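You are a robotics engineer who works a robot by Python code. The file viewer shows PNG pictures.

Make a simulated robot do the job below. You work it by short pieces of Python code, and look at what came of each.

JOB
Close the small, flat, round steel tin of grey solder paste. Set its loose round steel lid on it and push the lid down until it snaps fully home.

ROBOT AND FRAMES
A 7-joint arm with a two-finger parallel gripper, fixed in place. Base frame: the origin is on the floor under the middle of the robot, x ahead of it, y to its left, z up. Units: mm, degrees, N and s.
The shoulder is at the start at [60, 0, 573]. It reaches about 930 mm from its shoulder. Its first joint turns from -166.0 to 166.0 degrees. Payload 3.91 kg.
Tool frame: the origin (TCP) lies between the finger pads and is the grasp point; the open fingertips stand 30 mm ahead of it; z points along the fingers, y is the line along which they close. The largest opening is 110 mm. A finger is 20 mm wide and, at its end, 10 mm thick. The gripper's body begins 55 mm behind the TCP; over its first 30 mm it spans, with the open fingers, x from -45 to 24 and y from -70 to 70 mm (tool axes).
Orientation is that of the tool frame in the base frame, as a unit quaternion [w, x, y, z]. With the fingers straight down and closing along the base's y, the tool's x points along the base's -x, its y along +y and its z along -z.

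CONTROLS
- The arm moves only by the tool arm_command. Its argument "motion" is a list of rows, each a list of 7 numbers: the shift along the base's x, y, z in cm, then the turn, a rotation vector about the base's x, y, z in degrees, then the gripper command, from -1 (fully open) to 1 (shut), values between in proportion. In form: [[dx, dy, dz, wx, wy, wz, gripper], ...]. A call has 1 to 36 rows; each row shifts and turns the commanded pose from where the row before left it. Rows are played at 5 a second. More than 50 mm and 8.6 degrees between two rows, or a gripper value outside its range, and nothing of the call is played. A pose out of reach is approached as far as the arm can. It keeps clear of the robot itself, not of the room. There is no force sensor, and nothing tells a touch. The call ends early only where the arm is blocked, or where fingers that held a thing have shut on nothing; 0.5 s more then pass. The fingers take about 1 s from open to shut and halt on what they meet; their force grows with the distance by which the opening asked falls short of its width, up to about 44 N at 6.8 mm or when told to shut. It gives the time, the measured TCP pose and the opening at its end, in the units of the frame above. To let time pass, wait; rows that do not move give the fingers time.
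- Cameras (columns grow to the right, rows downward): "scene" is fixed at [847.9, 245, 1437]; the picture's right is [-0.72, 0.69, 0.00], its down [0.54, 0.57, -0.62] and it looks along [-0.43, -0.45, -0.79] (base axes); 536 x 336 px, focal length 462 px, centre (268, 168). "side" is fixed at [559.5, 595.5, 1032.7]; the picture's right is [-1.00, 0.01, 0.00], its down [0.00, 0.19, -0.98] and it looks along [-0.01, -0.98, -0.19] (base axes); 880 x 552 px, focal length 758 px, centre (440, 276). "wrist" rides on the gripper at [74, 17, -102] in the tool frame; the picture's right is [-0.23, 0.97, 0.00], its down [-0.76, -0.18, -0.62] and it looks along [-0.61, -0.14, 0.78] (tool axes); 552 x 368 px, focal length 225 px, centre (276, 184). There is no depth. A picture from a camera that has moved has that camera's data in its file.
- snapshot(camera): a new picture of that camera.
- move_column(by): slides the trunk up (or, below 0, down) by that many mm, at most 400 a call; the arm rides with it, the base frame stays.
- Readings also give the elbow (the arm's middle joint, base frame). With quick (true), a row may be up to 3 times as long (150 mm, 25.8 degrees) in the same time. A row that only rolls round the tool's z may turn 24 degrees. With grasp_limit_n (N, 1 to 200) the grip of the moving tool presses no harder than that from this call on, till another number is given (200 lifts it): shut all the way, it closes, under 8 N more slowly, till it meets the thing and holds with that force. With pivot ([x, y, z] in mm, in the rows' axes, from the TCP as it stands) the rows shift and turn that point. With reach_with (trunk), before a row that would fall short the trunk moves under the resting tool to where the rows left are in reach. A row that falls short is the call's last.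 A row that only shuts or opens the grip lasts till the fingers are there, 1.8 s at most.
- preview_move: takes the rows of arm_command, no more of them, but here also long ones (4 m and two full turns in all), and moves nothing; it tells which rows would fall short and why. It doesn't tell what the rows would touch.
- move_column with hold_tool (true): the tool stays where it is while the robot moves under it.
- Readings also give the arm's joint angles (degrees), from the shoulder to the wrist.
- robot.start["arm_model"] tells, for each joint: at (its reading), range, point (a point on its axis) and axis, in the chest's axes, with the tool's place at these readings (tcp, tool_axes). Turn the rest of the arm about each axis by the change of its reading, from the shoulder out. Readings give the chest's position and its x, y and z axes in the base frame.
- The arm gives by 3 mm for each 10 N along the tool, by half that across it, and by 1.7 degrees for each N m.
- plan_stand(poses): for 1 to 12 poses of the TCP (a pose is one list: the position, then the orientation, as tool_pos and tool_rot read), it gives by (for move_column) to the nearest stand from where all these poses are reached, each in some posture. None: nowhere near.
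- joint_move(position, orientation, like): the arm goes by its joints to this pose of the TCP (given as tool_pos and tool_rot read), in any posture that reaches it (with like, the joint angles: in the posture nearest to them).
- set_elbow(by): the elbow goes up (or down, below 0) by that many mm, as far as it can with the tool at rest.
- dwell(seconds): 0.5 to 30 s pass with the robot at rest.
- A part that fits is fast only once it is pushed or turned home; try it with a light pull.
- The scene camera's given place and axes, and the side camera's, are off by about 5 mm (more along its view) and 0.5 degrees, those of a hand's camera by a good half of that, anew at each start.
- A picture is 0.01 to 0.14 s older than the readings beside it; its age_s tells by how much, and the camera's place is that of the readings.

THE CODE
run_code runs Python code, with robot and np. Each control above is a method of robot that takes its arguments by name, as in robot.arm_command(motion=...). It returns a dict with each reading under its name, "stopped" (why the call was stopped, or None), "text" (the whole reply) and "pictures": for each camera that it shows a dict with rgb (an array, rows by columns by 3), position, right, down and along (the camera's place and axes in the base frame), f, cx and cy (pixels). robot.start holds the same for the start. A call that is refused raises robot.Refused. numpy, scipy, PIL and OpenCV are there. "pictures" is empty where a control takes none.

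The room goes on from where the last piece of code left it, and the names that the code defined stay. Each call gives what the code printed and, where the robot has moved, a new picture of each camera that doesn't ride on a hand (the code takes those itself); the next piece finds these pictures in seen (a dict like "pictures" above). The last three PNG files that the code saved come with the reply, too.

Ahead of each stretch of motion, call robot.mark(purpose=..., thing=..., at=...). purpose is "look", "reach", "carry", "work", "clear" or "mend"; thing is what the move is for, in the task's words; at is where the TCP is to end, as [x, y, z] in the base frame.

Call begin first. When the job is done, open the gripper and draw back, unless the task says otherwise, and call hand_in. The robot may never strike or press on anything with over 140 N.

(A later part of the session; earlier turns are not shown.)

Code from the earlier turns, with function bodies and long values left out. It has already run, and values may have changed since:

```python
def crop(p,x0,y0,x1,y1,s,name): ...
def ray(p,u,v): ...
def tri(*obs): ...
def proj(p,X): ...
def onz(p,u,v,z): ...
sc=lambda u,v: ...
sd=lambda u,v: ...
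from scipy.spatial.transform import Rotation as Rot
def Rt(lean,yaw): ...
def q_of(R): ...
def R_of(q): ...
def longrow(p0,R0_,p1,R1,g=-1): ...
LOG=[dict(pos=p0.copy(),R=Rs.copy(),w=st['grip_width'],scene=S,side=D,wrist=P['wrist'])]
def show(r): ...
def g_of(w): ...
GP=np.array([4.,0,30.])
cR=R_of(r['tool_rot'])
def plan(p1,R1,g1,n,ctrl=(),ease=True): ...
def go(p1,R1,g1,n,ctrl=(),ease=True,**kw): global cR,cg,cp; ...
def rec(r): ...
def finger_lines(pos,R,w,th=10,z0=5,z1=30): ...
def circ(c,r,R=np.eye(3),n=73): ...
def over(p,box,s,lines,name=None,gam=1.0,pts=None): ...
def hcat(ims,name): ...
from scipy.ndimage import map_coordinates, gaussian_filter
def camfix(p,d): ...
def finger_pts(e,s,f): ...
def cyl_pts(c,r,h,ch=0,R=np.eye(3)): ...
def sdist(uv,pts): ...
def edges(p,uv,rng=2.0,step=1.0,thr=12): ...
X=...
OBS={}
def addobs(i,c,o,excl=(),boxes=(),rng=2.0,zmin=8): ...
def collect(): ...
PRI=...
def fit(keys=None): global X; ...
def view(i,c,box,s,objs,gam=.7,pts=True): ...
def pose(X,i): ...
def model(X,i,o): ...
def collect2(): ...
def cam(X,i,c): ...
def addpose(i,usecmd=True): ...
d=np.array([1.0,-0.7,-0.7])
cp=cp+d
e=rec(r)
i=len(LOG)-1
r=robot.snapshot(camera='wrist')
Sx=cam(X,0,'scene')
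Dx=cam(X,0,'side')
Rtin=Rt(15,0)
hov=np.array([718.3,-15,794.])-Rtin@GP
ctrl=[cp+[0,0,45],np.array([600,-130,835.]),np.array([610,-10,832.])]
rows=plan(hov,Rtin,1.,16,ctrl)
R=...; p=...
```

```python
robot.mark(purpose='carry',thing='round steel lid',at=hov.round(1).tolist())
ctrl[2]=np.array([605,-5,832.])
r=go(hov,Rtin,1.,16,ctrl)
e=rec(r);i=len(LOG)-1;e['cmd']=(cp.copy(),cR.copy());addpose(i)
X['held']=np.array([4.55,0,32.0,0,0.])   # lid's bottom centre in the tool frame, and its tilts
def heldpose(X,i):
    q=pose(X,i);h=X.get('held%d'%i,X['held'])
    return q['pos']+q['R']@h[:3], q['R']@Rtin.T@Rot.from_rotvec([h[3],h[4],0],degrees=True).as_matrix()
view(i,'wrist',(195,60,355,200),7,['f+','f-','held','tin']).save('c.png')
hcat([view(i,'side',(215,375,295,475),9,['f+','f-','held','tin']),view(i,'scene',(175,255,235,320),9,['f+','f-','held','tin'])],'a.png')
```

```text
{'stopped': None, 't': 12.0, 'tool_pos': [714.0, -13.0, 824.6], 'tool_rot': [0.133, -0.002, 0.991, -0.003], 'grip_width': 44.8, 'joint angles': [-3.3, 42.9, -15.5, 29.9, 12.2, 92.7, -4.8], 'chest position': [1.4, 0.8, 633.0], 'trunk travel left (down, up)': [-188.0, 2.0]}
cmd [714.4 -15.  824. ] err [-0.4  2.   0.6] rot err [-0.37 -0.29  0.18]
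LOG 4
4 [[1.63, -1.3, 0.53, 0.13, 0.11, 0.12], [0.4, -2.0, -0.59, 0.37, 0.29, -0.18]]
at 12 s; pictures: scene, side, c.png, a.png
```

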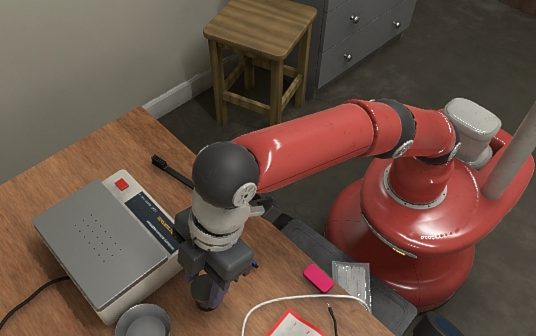

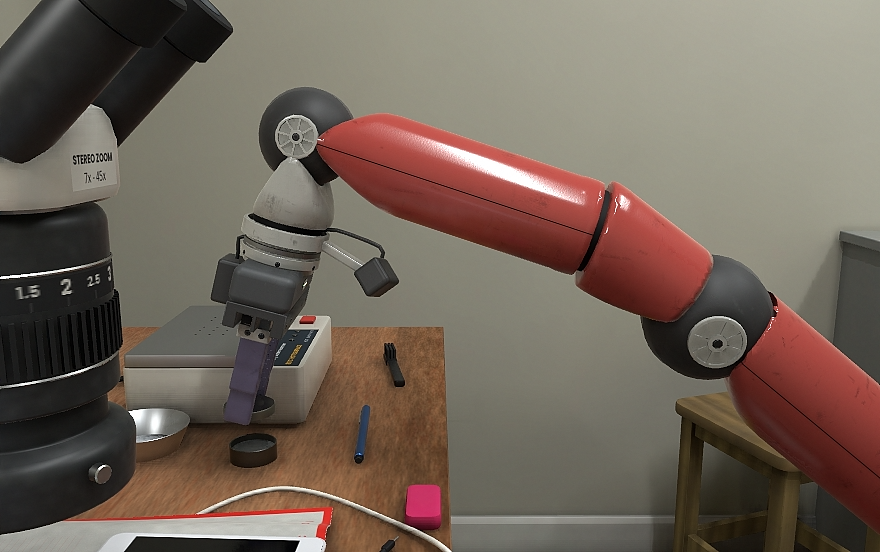

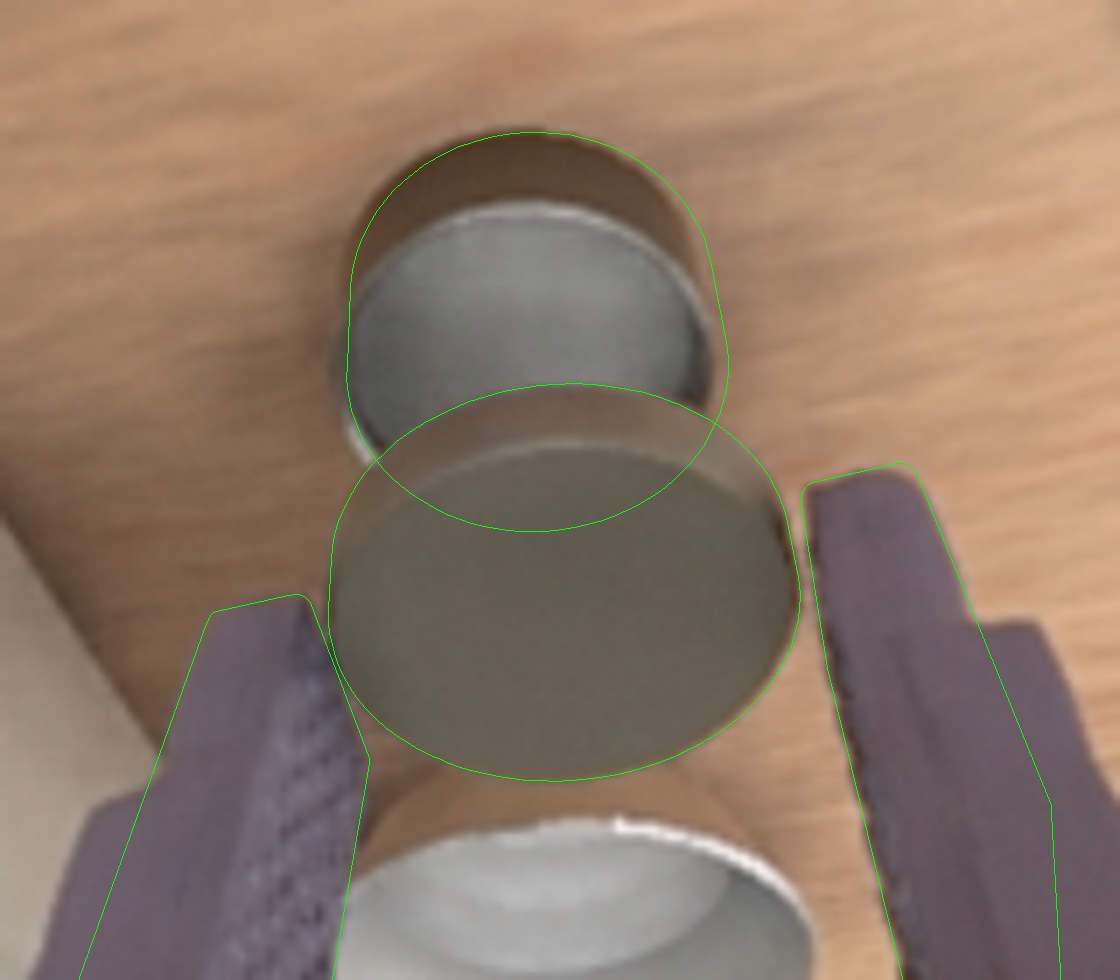

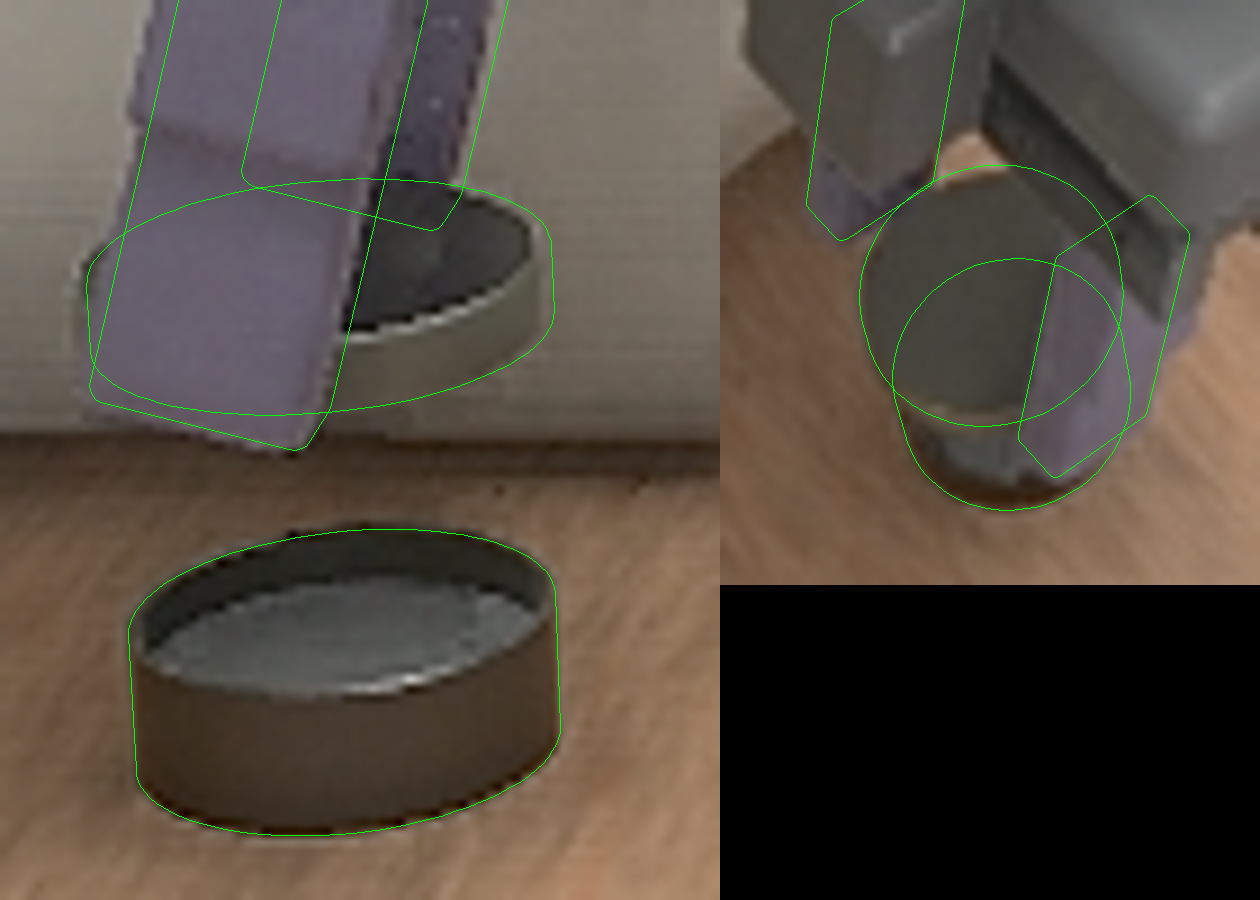

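```python
_model=model
def model(X,i,o):
    if o=='rim':return circ([*X['tin'][:2],X['tz'][0]+X['tin'][3]],X['tin'][2]-X['rimd'][0],n=121)
    return _model(X,i,o)
X['rimd']=np.array([.4]);PRI['rimd']=(np.array([.4]),np.array([.3]))
PRI['held']=(np.array([4.55,0,32.0,0,0.]),np.array([1,.3,.6,.7,1.5])); 
X['p4'][:3]+=[.5,1.2,0];X['tin'][1]-=.4
def ridge(p,M,rng=2.):
    C=proj(p,M)[:-1];T=np.roll(C,-1,0)-np.roll(C,1,0);T/=np.linalg.norm(T,axis=1)[:,None];N=np.stack([T[:,1],-T[:,0]],1)
    ts=np.arange(-rng,rng+.01,.1);Q=C[:,None]+N[:,None]*ts[None,:,None]-.5
    pr=map_coordinates(np.asarray(p['rgb'],float)[...,2],[Q[...,1],Q[...,0]],order=3);k=pr.argmax(1)
    ok=(pr.max(1)-np.maximum(pr[:,0],pr[:,-1])>12)
    return (C+N*ts[k][:,None])[ok]
def collect4():
    addobs(4,'wrist','tin',['held'],boxes=[(235,98,255,119),(290,100,305,125)],rng=1.5)
    p=cam(X,4,'wrist');a=ridge(p,model(X,4,'rim'));OBS[(4,'wrist','rim')]=a[sdist(proj(p,model(X,4,'held')),a)>2.5]
    addobs(4,'wrist','held',rng=1.5,boxes=[(235,140,250,162)])
    addobs(4,'wrist','f+',rng=1.2);addobs(4,'wrist','f-',['held'],rng=1.2)
    addobs(4,'side','held',['f+','f-'],rng=1.2);addobs(4,'side','f+',['f-'],rng=1.2);addobs(4,'side','tin',rng=1.2)
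    addobs(4,'scene','held',['f+','tin'],rng=1.2,boxes=[(203,260,230,290)])
collect4();fit();collect4();fit()
i=4
c,R=heldpose(X,4);print('held lid bottom',c.round(2),R[:,2].round(3),'tin',X['tin'],X['tz'])
view(i,'wrist',(215,70,335,180),9,['f+','f-','held','tin','rim']).save('c.png')
hcat([view(i,'side',(215,375,295,475),9,['f+','f-','held','tin']),view(i,'scene',(175,255,235,320),9,['f+','f-','held','tin'])],'a.png')
```

```text
side [-2.11  3.   -1.54 -0.07  0.06 -0.01] +- [1.5  1.36 1.26 0.1  0.11 0.09]
scene [ 2.16  1.07 -9.87 -0.    0.43 -0.21] +- [2.48 2.89 1.66 0.2  0.18 0.11]
wrist [-0.02 -0.15  2.06  0.11 -0.05  0.08] +- [0.45 0.45 0.33 0.17 0.16 0.08]
fing [10.25 10.41  1.81  0.19] +- [0.1  0.16 0.28 0.1 ]
lid [ 609.85 -140.51   21.33    7.31] +- [0.31 0.33 0.08 0.21]
tin [717.94 -15.7   19.74  13.82] +- [0.4  0.43 0.09 0.17]
tz [750.17] +- [0.33]
p0 [ 0.36 -0.4  -0.76  0.01 -0.05  0.  ] +- [0.44 0.47 0.41 0.12 0.15 0.11]
p1 [-0.86  0.53 -0.48  0.04  0.06 -0.08] +- [0.28 0.33 0.31 0.13 0.13 0.13]
p2 [ 0.17 -0.24 -0.38 -0.12  0.08 -0.03] +- [0.3  0.33 0.32 0.14 0.14 0.14]
p3 [ 0.3  -0.62 -0.25 -0.11  0.04 -0.02] +- [0.5  0.5  0.5  0.15 0.15 0.15]
p4 [ 1.05 -0.66  0.1   0.22  0.16 -0.02] +- [0.38 0.4  0.34 0.14 0.14 0.14]
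held [ 4.49 -0.07 32.   -0.31  0.06] +- [0.15 0.11 0.25 0.46 0.42]
rimd [0.47] +- [0.15]
side [-2.07  3.14 -1.49 -0.06  0.06 -0.01] +- [1.52 1.37 1.27 0.1  0.11 0.09]
scene [ 2.16  1.17 -9.88  0.01  0.43 -0.21] +- [2.51 2.61 1.65 0.18 0.18 0.11]
wrist [ 0.   -0.14  2.03  0.1  -0.06  0.08] +- [0.45 0.45 0.34 0.17 0.16 0.08]
fing [10.26 10.41  1.82  0.2 ] +- [0.1  0.16 0.28 0.1 ]
lid [ 609.85 -140.51   21.34    7.31] +- [0.31 0.33 0.09 0.21]
tin [717.92 -15.66  19.73  13.83] +- [0.4  0.43 0.09 0.17]
tz [750.17] +- [0.33]
p0 [ 0.37 -0.41 -0.77  0.01 -0.05  0.  ] +- [0.44 0.47 0.41 0.12 0.15 0.11]
p1 [-0.87  0.54 -0.48  0.04  0.06 -0.08] +- [0.28 0.33 0.31 0.13 0.13 0.13]
p2 [ 0.16 -0.25 -0.38 -0.12  0.08 -0.03] +- [0.3  0.33 0.32 0.14 0.14 0.14]
p3 [ 0.3  -0.62 -0.25 -0.11  0.04 -0.02] +- [0.5  0.5  0.5  0.15 0.15 0.15]
p4 [ 1.05 -0.64  0.11  0.22  0.16 -0.02] +- [0.38 0.4  0.34 0.14 0.14 0.14]
held [ 4.48 -0.07 32.01 -0.32  0.07] +- [0.16 0.11 0.25 0.46 0.43]
rimd [0.45] +- [0.14]
held lid bottom [719.08 -13.77 792.64] [-0.001  0.008  1.   ] tin [717.91745095 -15.65980586  19.73205768  13.83008124] [750.17299826]
at 12 s; pictures: c.png, a.png
```

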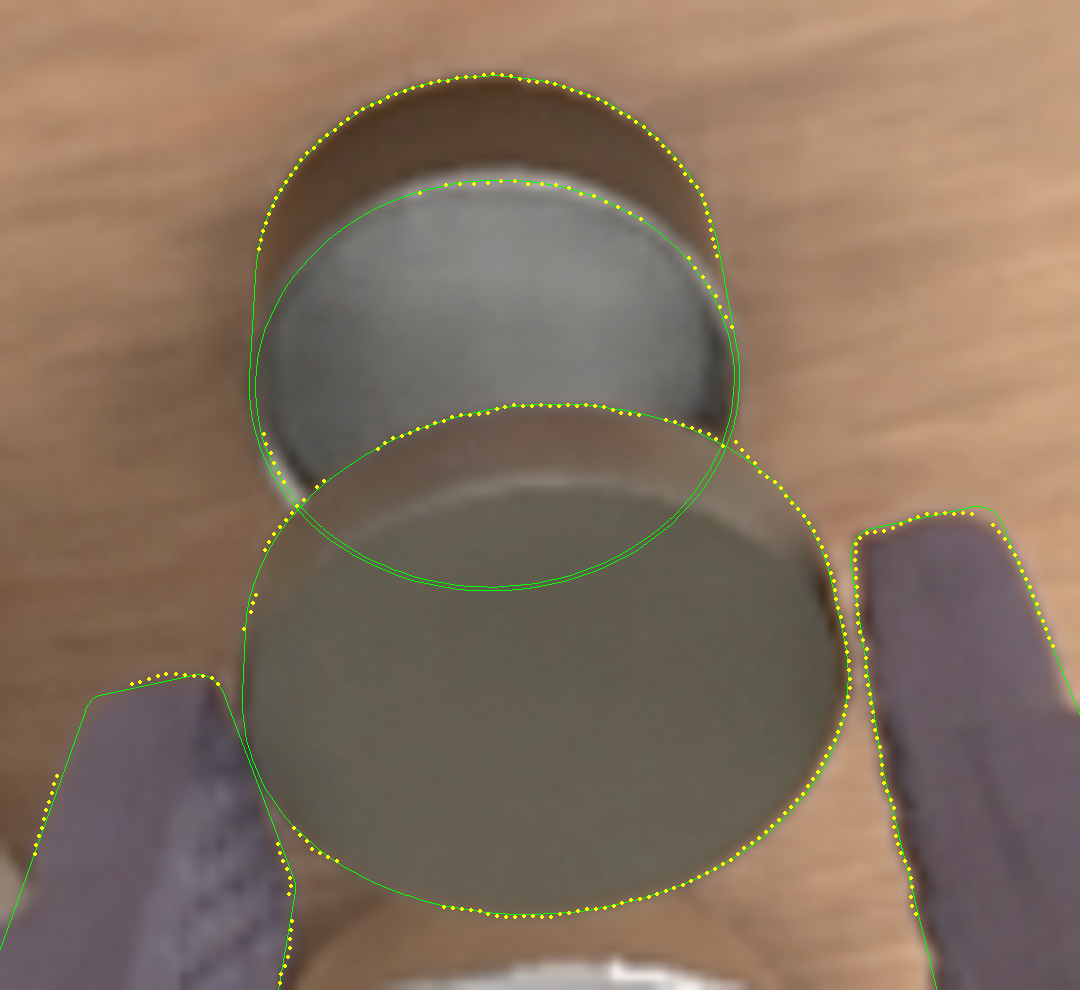

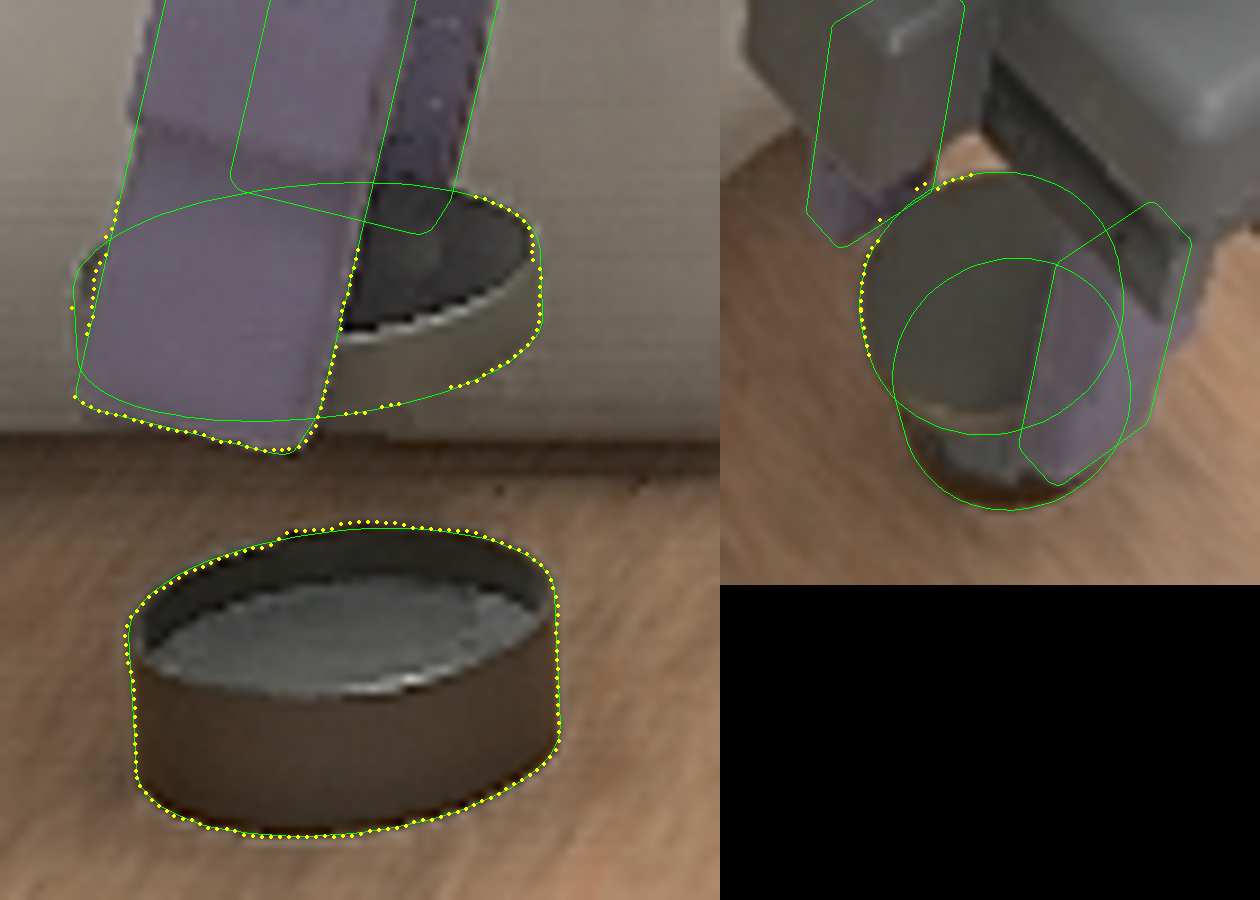

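```python
def aim(i,z,dR=np.eye(3)):
    q=pose(X,i);c,R=heldpose(X,i);c2=q['pos']+dR@(c-q['pos'])
    return cp+np.array([*X['tin'][:2],z])-c2, dR@cR
p1,R1=aim(4,766.5,Rot.from_euler('x',.35,degrees=True).as_matrix())
robot.mark(purpose='carry',thing='round steel lid',at=p1.round(1).tolist())
r=go(p1,R1,1.,6)
e=rec(r);i=len(LOG)-1;e['cmd']=(cp.copy(),cR.copy());addpose(i)
X['p5'][:3]=cp+(pose(X,4)['pos']-LOG[4]['cmd'][0])-e['pos']
def collect5(i=5):
    addobs(i,'wrist','tin',['held'],rng=2)
    addobs(i,'wrist','held',rng=1.5,boxes=[(235,140,250,162)])
    addobs(i,'side','held',['f+','f-','tin'],rng=1.2);addobs(i,'side','f+',['f-'],rng=1.2)
collect5();fit(['p5']);collect5();fit()
c,R=heldpose(X,5);print('held lid bottom',c.round(2),R[:,2].round(3),'tin',X['tin'],X['tz'])
hcat([view(i,'wrist',(230,85,325,180),7,['held','tin']),view(i,'wrist',(230,85,325,180),7,[])],'c.png')
hcat([view(i,'side',(220,410,290,475),9,['f+','held','tin']),view(i,'side',(220,410,290,475),9,[])],'a.png')
```

```text
{'stopped': None, 't': 13.3, 'tool_pos': [714.1, -16.5, 798.8], 'tool_rot': [0.131, -0.003, 0.991, 0.005], 'grip_width': 44.8, 'joint angles': [-4.2, 39.2, -15.4, 41.4, 12.0, 85.1, -6.2], 'chest position': [1.4, 0.7, 633.0], 'trunk travel left (down, up)': [-188.0, 2.0]}
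cmd [713.2 -17.1 797.9] err [0.9 0.6 0.9] rot err [ 0.17 -0.06  0.42]
LOG 5
5 [[0.08, -0.46, -1.32, -0.04, 0.11, -0.01], [-0.86, -0.58, -0.93, -0.17, 0.06, -0.42]]
p5 [-0.54 -0.89 -0.35 -0.07  0.09 -0.16] +- [0.13 0.21 0.18 0.14 0.14 0.14]
side [-2.48  3.56 -1.75 -0.04  0.09 -0.02] +- [1.51 1.34 1.16 0.1  0.11 0.09]
scene [ 2.520e+00  1.060e+00 -1.048e+01 -1.000e-02  4.000e-01 -2.300e-01] +- [2.5  2.86 1.57 0.2  0.18 0.11]
wrist [-0.05 -0.06  1.93  0.13 -0.04  0.08] +- [0.45 0.45 0.33 0.17 0.16 0.08]
fing [10.32 10.42  1.93  0.21] +- [0.09 0.16 0.27 0.1 ]
lid [ 609.93 -140.49   21.42    7.19] +- [0.29 0.32 0.08 0.2 ]
tin [717.99 -15.36  19.71  13.85] +- [0.32 0.34 0.09 0.17]
tz [750.1] +- [0.29]
p0 [ 0.35 -0.42 -0.81 -0.01 -0.05 -0.01] +- [0.44 0.46 0.4  0.12 0.15 0.11]
p1 [-0.82  0.56 -0.55  0.04  0.06 -0.09] +- [0.26 0.32 0.29 0.13 0.13 0.13]
p2 [ 0.17 -0.23 -0.45 -0.13  0.08 -0.03] +- [0.28 0.31 0.29 0.14 0.14 0.14]
p3 [ 0.3  -0.62 -0.25 -0.11  0.04 -0.02] +- [0.5  0.5  0.5  0.15 0.15 0.15]
p4 [ 1.19 -0.38 -0.03  0.24  0.14 -0.01] +- [0.31 0.34 0.3  0.14 0.13 0.14]
held [ 4.530e+00 -1.200e-01  3.189e+01 -5.000e-01  2.000e-02] +- [0.13 0.09 0.22 0.39 0.36]
rimd [0.45] +- [0.14]
p5 [-0.44 -0.65 -0.43 -0.06  0.08 -0.15] +- [0.31 0.34 0.29 0.14 0.14 0.14]
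held lid bottom [717.53 -17.   766.39] [0.001 0.001 1.   ] tin [717.98649089 -15.35984795  19.71023029  13.84824027] [750.09574164]
at 13 s; pictures: scene, side, c.png, a.png
```

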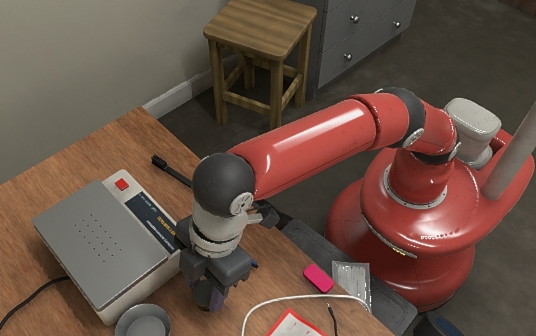

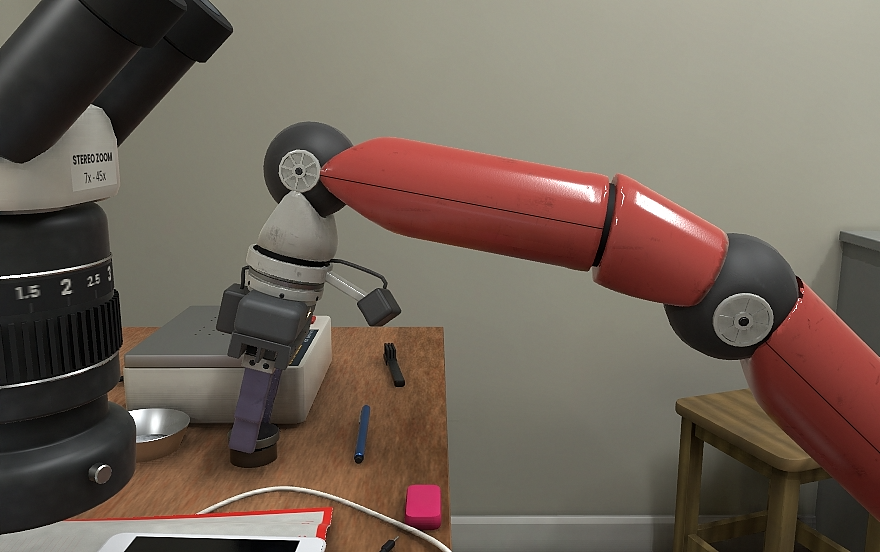

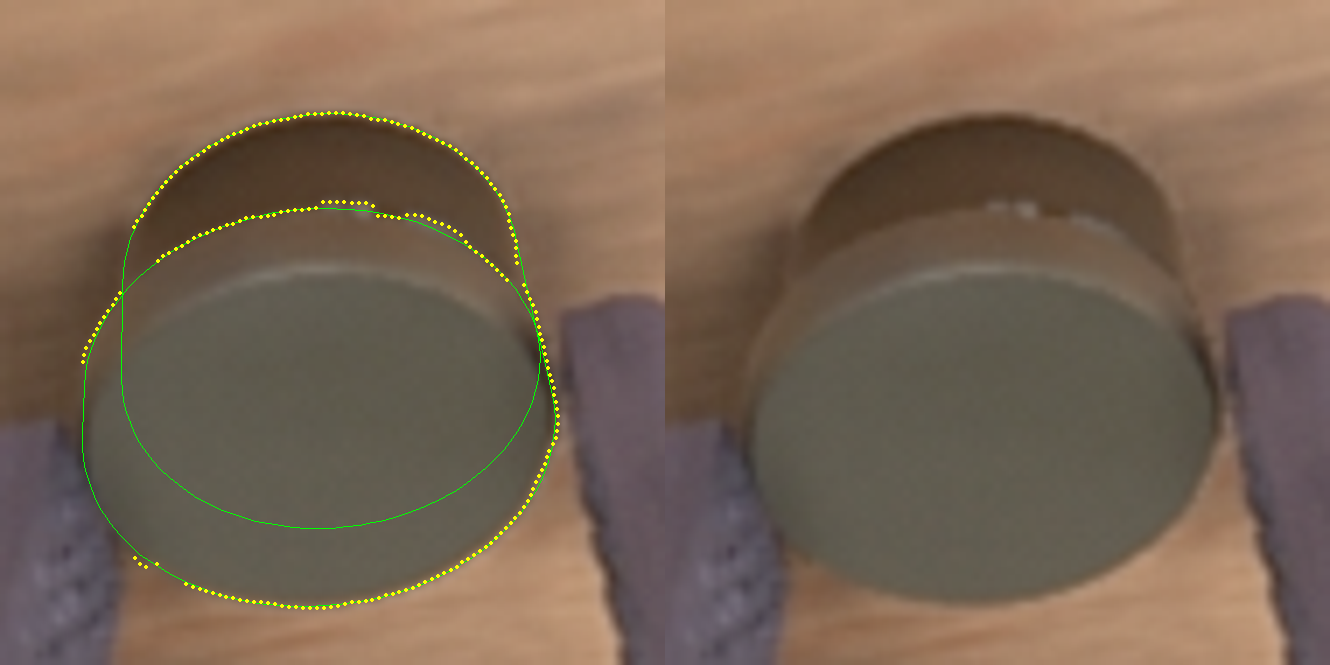

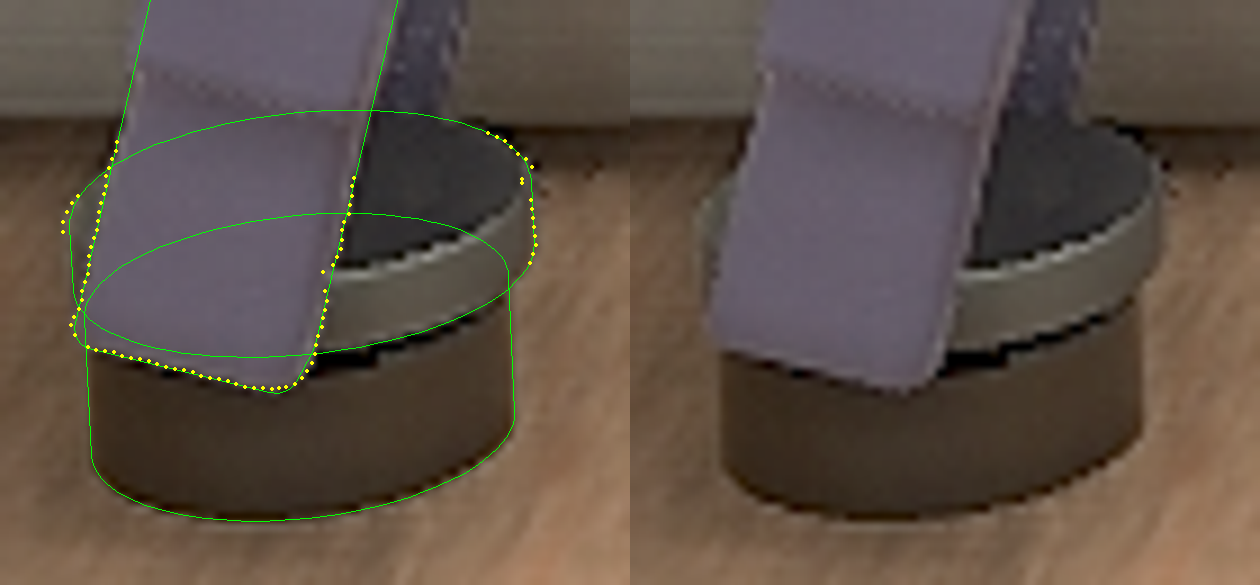

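```python
p1,R1=aim(5,764.9)
robot.mark(purpose='carry',thing='round steel lid',at=p1.round(1).tolist())
r=go(p1,R1,1.,2)
def after(r,usecmd=True):
    e=rec(r);i=len(LOG)-1;e['cmd']=(cp.copy(),cR.copy());addpose(i,usecmd);return i
i=after(r)
collect5(i);fit(['p%d'%i]);collect5(i);fit(['p%d'%i])
c,R=heldpose(X,i);print('held lid bottom',c.round(2),R[:,2].round(3),'tin',X['tin'],X['tz'])
def pics(i):
    hcat([view(i,'wrist',(230,85,325,180),7,['held','tin']),view(i,'wrist',(230,85,325,180),7,[])],'c.png')
    hcat([view(i,'side',(220,410,290,475),9,['f+','held','tin']),view(i,'side',(220,410,290,475),9,[])],'a.png')
pics(i)
```

```text
{'stopped': None, 't': 14.0, 'tool_pos': [714.8, -16.3, 796.0], 'tool_rot': [0.131, -0.003, 0.991, 0.004], 'grip_width': 44.8, 'joint angles': [-4.4, 39.1, -15.4, 41.9, 11.9, 84.7, -6.1], 'chest position': [1.4, 0.8, 633.0], 'trunk travel left (down, up)': [-188.0, 2.0]}
cmd [713.7 -15.4 796.4] err [ 1.1 -0.9 -0.4] rot err [ 0.06 -0.06  0.4 ]
LOG 6
6 [[-0.72, -0.55, -0.19, -0.06, -0.01, -0.03], [-1.1, 0.86, 0.38, -0.06, 0.06, -0.4]]
p6 [-0.57  0.9   0.34  0.04  0.03 -0.17] +- [0.12 0.16 0.15 0.14 0.14 0.14]
p6 [-0.57  0.9   0.35  0.04  0.03 -0.16] +- [0.12 0.16 0.15 0.14 0.14 0.14]
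held lid bottom [718.12 -15.26 764.37] [-0.     0.001  1.   ] tin [717.98649089 -15.35984795  19.71023029  13.84824027] [750.09574164]
at 14 s; pictures: scene, side, c.png, a.png
```

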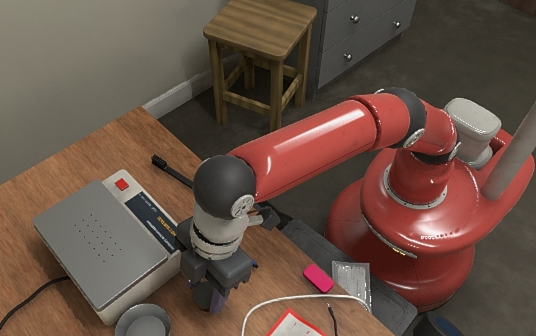

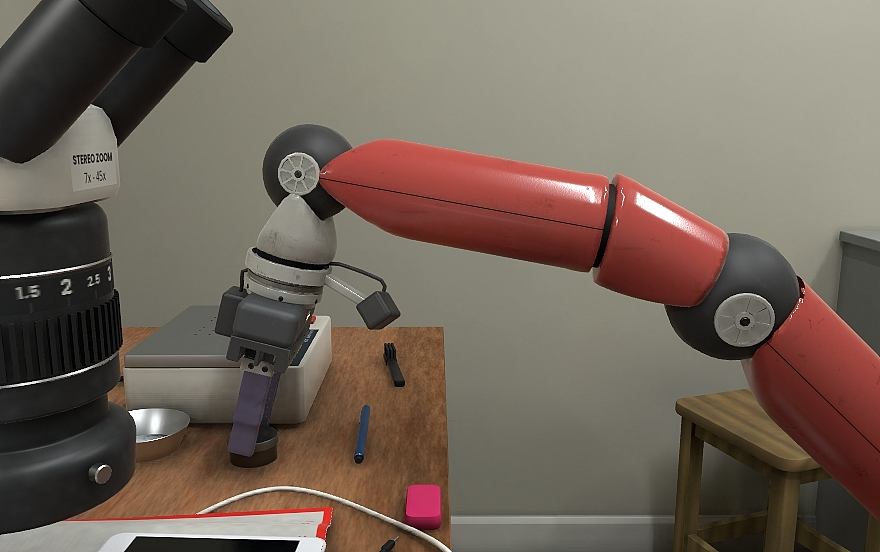

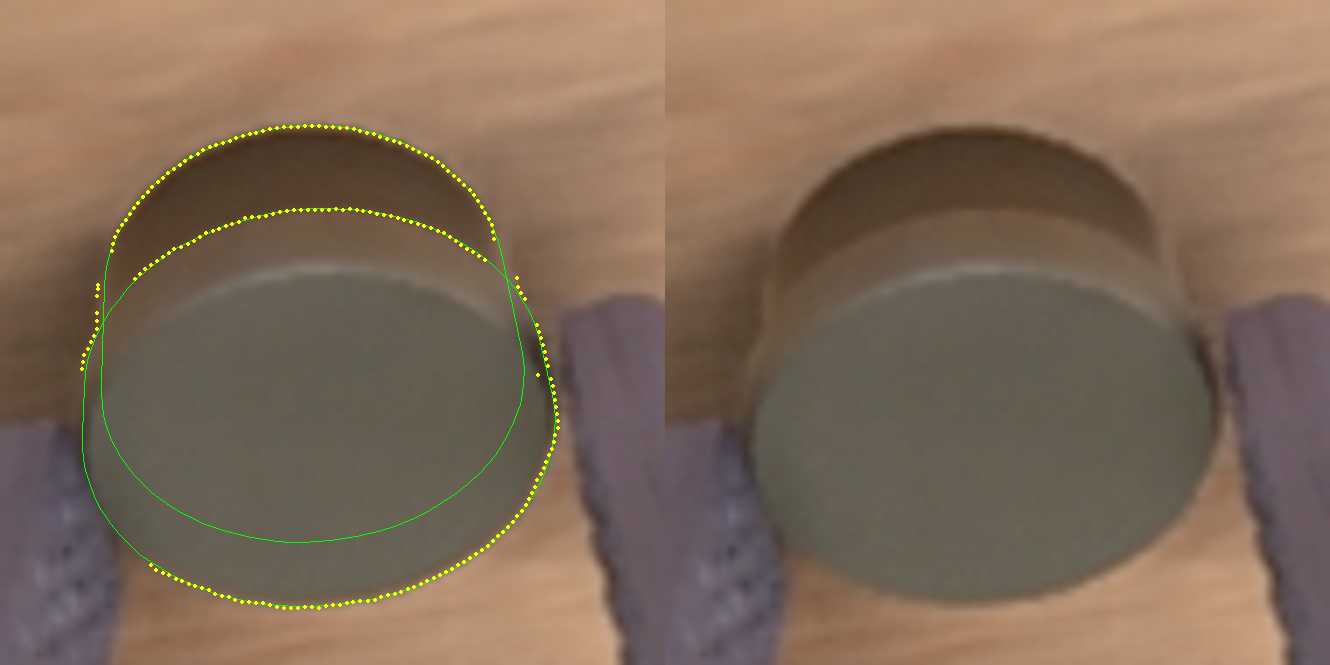

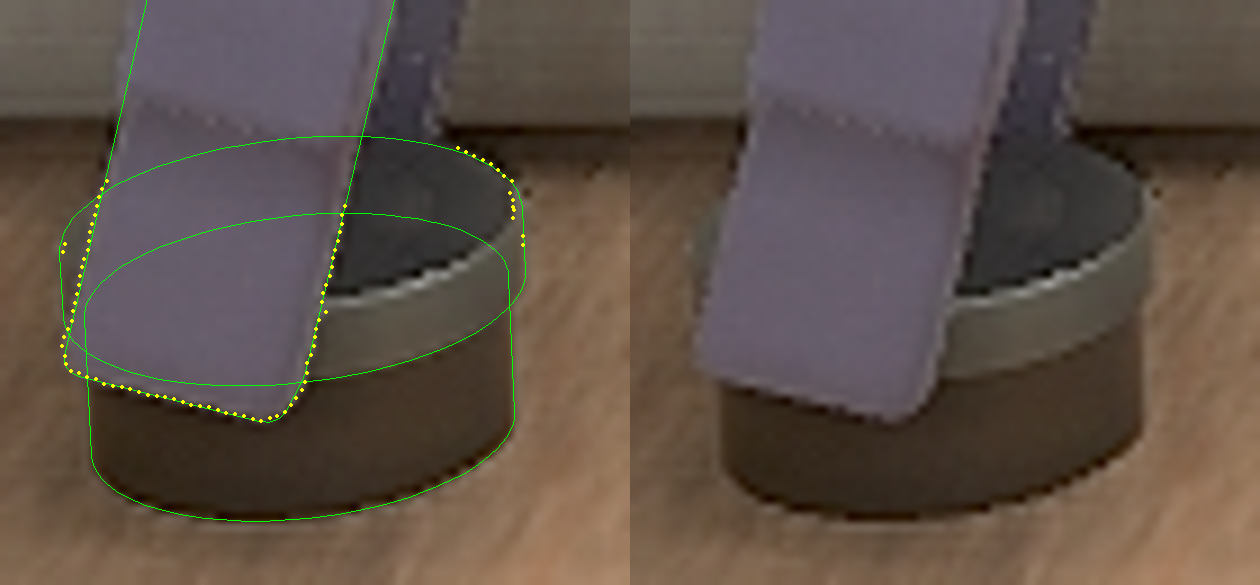

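```python
p1=cp+[0.2,0,-10]
robot.mark(purpose='work',thing='round steel lid',at=p1.round(1).tolist())
r=go(p1,cR,1.,6)
i=after(r,False)
def track(i):
    X['held%d'%i]=X.get('held%d'%(i-1),X['held']).copy();PRI['held%d'%i]=(X['held%d'%i].copy(),np.array([1,.3,1.5,1.5,3]))
    for k in range(3):
        collect5(i)
        import io,contextlib
        with contextlib.redirect_stdout(io.StringIO()): fit(['p%d'%i,'held%d'%i])
    c,R=heldpose(X,i);print('tcp',pose(X,i)['pos'].round(2),'cmd',cp.round(2),'held',X['held%d'%i].round(2),'lid bottom',c.round(2),R[:,2].round(3))
track(i);pics(i)
```

```text
{'stopped': None, 't': 15.2, 'tool_pos': [713.0, -15.2, 794.4], 'tool_rot': [0.136, -0.001, 0.991, 0.002], 'grip_width': 44.6, 'joint angles': [-6.1, 38.7, -18.7, 43.9, 14.0, 83.2, -6.9], 'chest position': [1.3, 1.7, 633.4], 'trunk travel left (down, up)': [-188.0, 2.0]}
cmd [713.9 -15.4 786.4] err [-0.9  0.2  8. ] rot err [-0.14 -0.63  0.14]
LOG 7
7 [[0.98, -0.56, -0.26, 0.12, 0.07, 0.03]]
tcp [713.59 -15.34 794.19] cmd [713.9  -15.44 786.38] held [ 4.2  -0.12 30.19 -0.5   0.73] lid bottom [717.71 -15.33 763.99] [0.001 0.005 1.   ]
at 15 s; pictures: scene, side, c.png, a.png
```

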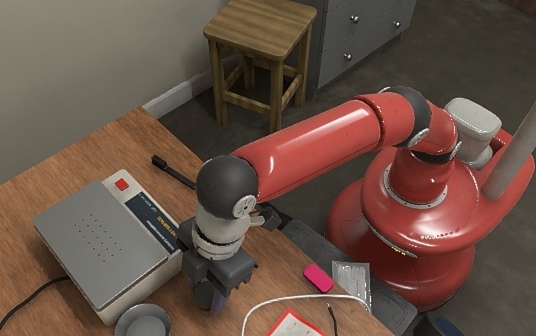

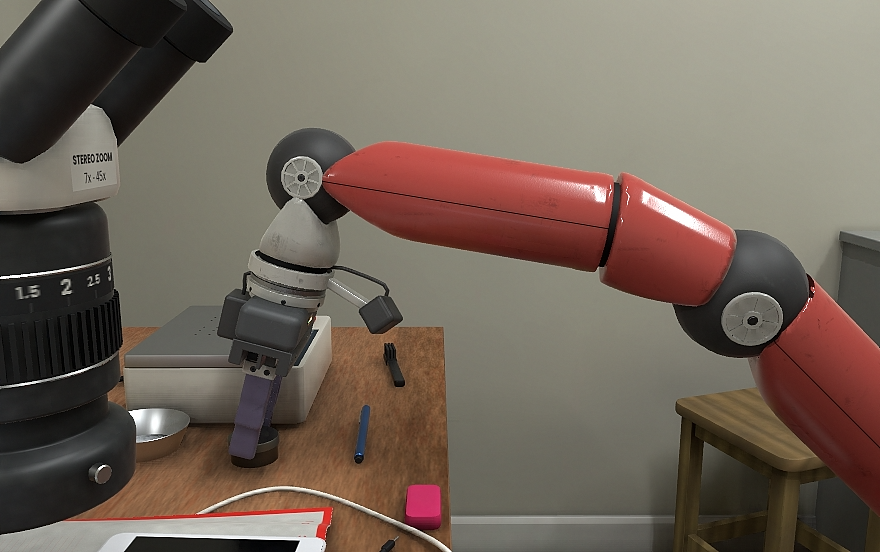

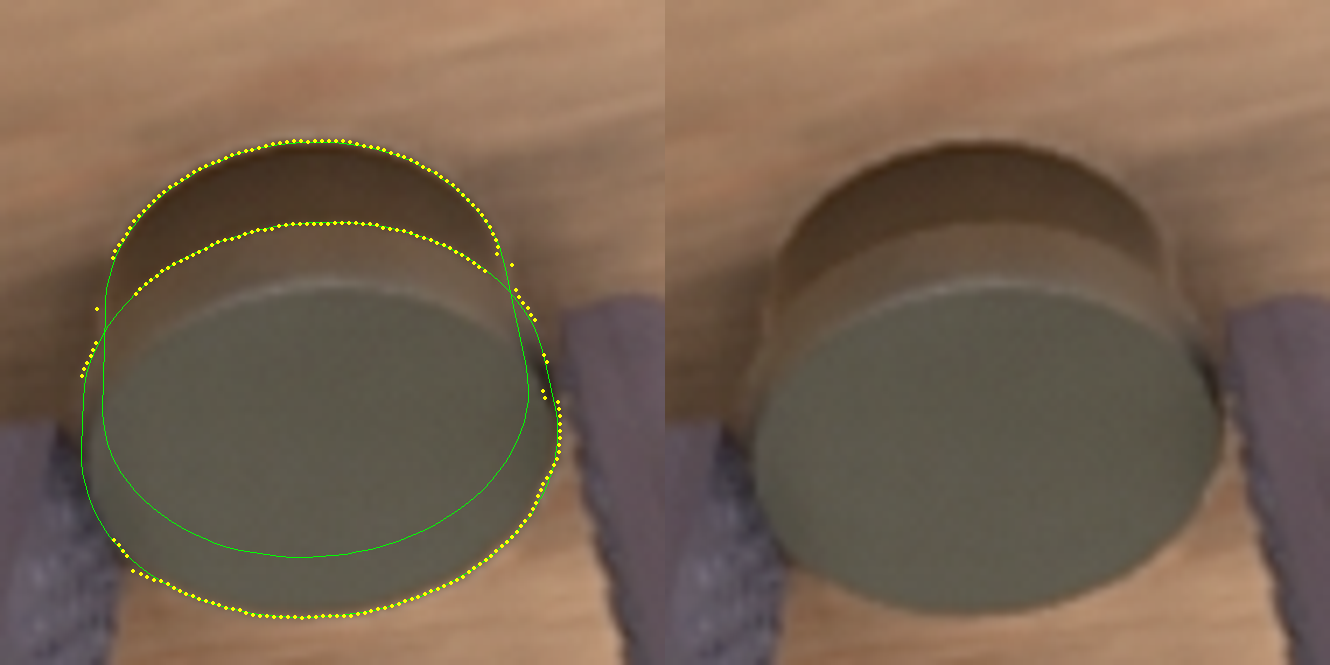

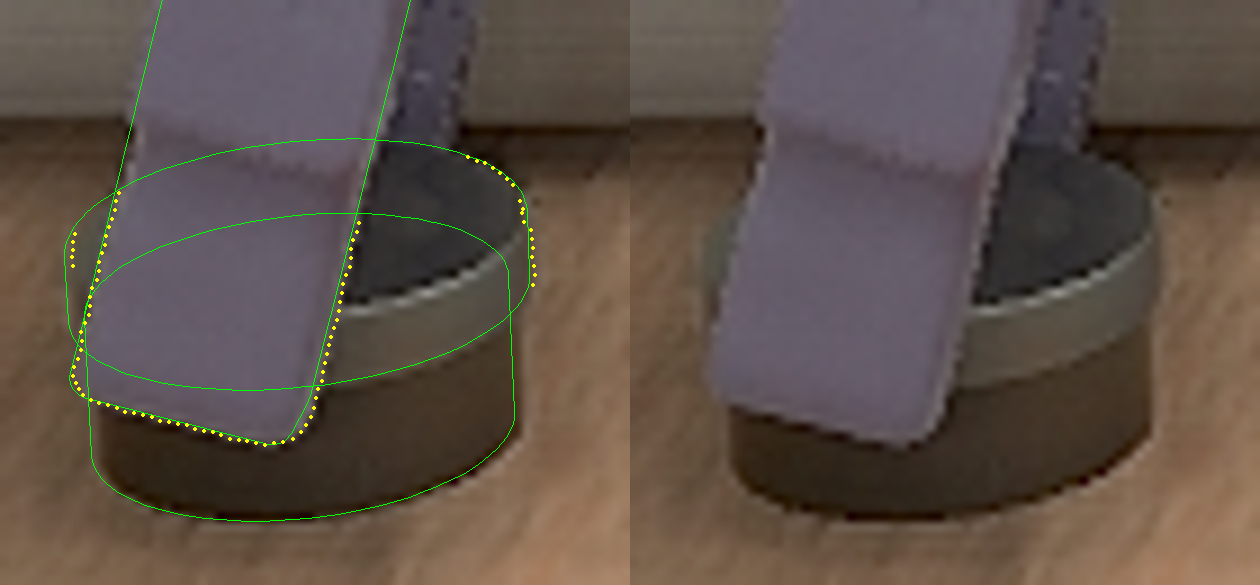

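```python
import io,contextlib
_model2=model
def model(X,i,o):
    if o=='tin' and 'tin%d'%i in X:return cyl_pts([*X['tin%d'%i][:2],X['tz'][0]+X['tin%d'%i][2]],X['tin'][2],X['tin'][3])
    return _model2(X,i,o)
def track(i,zs=.1):
    X['held%d'%i]=X.get('held%d'%(i-1),X['held']).copy();PRI['held%d'%i]=(X['held%d'%i].copy(),np.array([1,.3,1.5,1.5,3]))
    if 'tin%d'%i not in X:X['tin%d'%i]=X.get('tin%d'%(i-1),np.r_[X['tin'][:2],0]).copy()
    PRI['tin%d'%i]=(X['tin%d'%i].copy(),np.array([3,3,zs]))
    global OBS
    keep=OBS;OBS={}
    for k in range(4):
        collect5(i);addobs(i,'side','held',['f+','f-'],rng=1.2);addobs(i,'side','tin',['f+','held'],rng=1.8)
        with contextlib.redirect_stdout(io.StringIO()): fit(['p%d'%i,'held%d'%i,'tin%d'%i])
    keep.update(OBS);OBS=keep
    c,R=heldpose(X,i);print('tcp',pose(X,i)['pos'].round(2),'cmd',LOG[i]['cmd'][0].round(2),'held',X['held%d'%i].round(2),'lid bottom',c.round(2),R[:,2].round(3),'tin',X['tin%d'%i].round(2))
track(6);track(7);pics(7)
```

```text
tcp [714.3  -15.59 796.26] cmd [713.7  -15.44 796.38] held [ 4.58 -0.18 31.8  -0.6   0.09] lid bottom [718.14 -15.51 764.36] [0.001 0.003 1.   ] tin [ 7.1806e+02 -1.5570e+01 -5.0000e-02]
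tcp [713.15 -15.19 793.95] cmd [713.9  -15.44 786.38] held [ 4.12 -0.14 30.31 -0.59  0.65] lid bottom [717.31 -15.17 763.65] [0.001 0.005 1.   ] tin [ 7.1719e+02 -1.5180e+01 -7.0000e-02]
at 15 s; pictures: c.png, a.png
```

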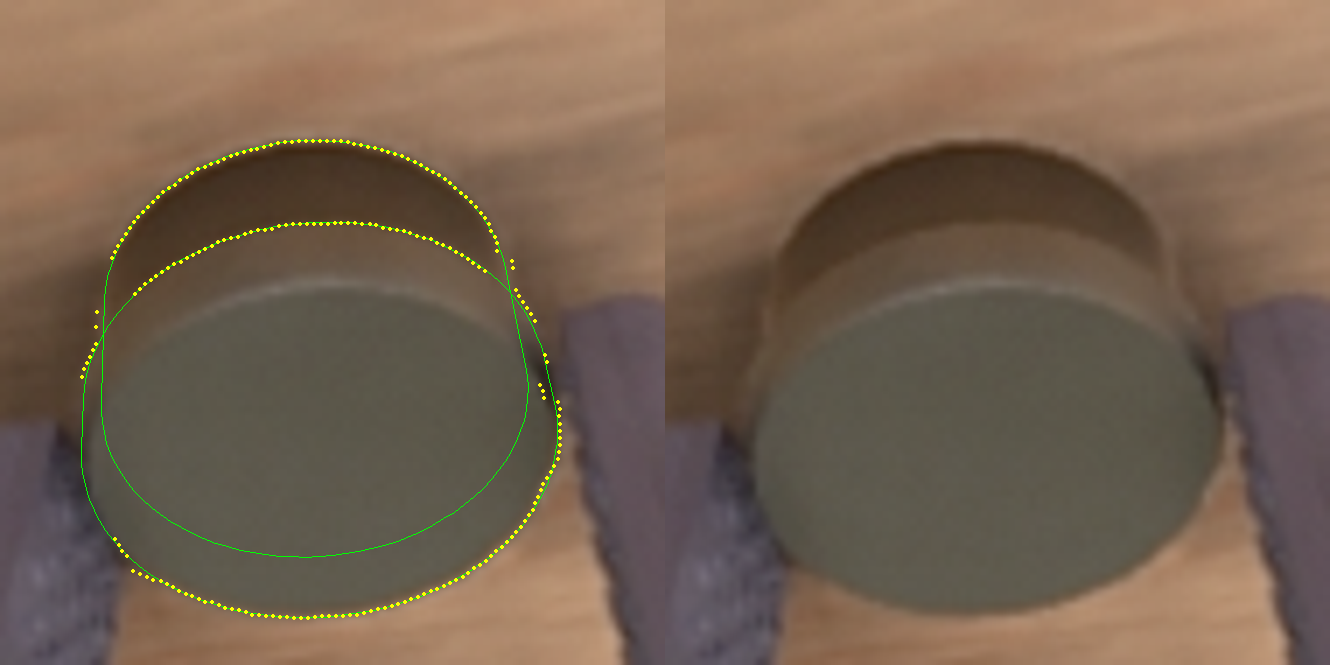

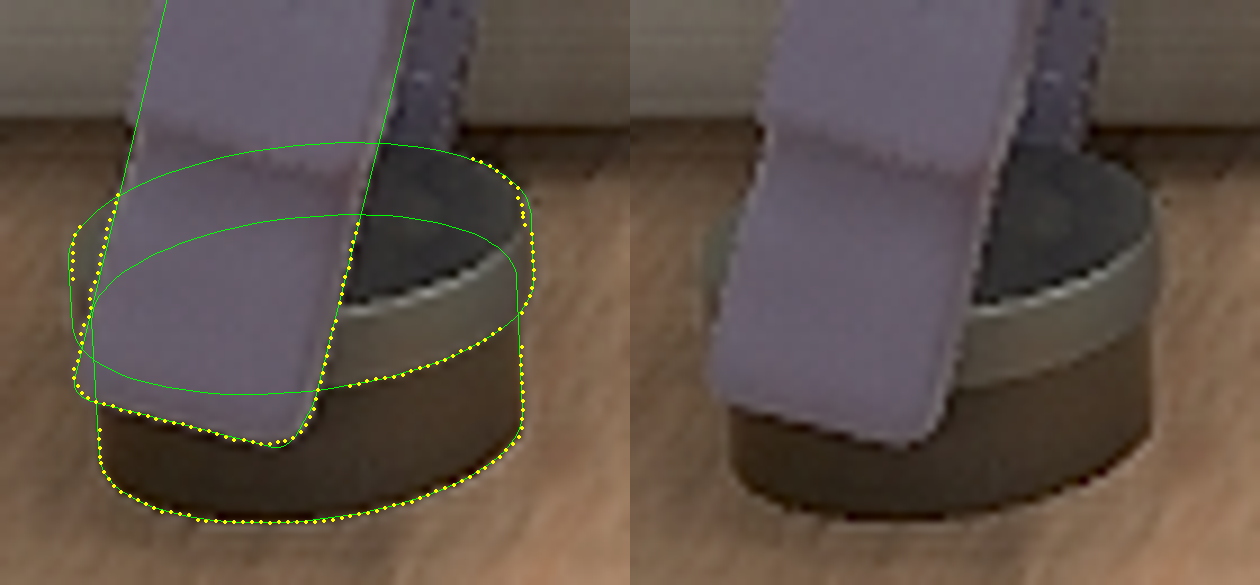

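```python
np.set_printoptions(suppress=True)
p1=cp+[1.3,0,-7]
robot.mark(purpose='work',thing='round steel lid',at=p1.round(1).tolist())
r=go(p1,cR,1.,6,grasp_limit_n=200)
i=after(r,False);track(i);pics(i)
```

```text
{'stopped': None, 't': 16.5, 'tool_pos': [713.5, -14.9, 793.6], 'tool_rot': [0.141, 0.002, 0.99, 0.001], 'grip_width': 44.2, 'joint angles': [-6.4, 38.4, -18.8, 45.0, 13.8, 82.0, -6.8], 'chest position': [-0.1, 1.5, 633.4], 'trunk travel left (down, up)': [-188.0, 2.0]}
cmd [715.2 -15.4 779.4] err [-1.7  0.5 14.2] rot err [-0.21 -1.21 -0.22]
LOG 8
8 [[0.27, -2.07, -0.83, 0.07, -0.05, 0.14]]
tcp [712.94 -15.31 792.87] cmd [715.2  -15.44 779.38] held [ 4.03 -0.13 29.49 -0.48  1.15] lid bottom [717.3  -15.33 763.43] [-0.001  0.005  1.   ] tin [717.2  -15.36  -0.12]
at 17 s; pictures: scene, side, c.png, a.png
```

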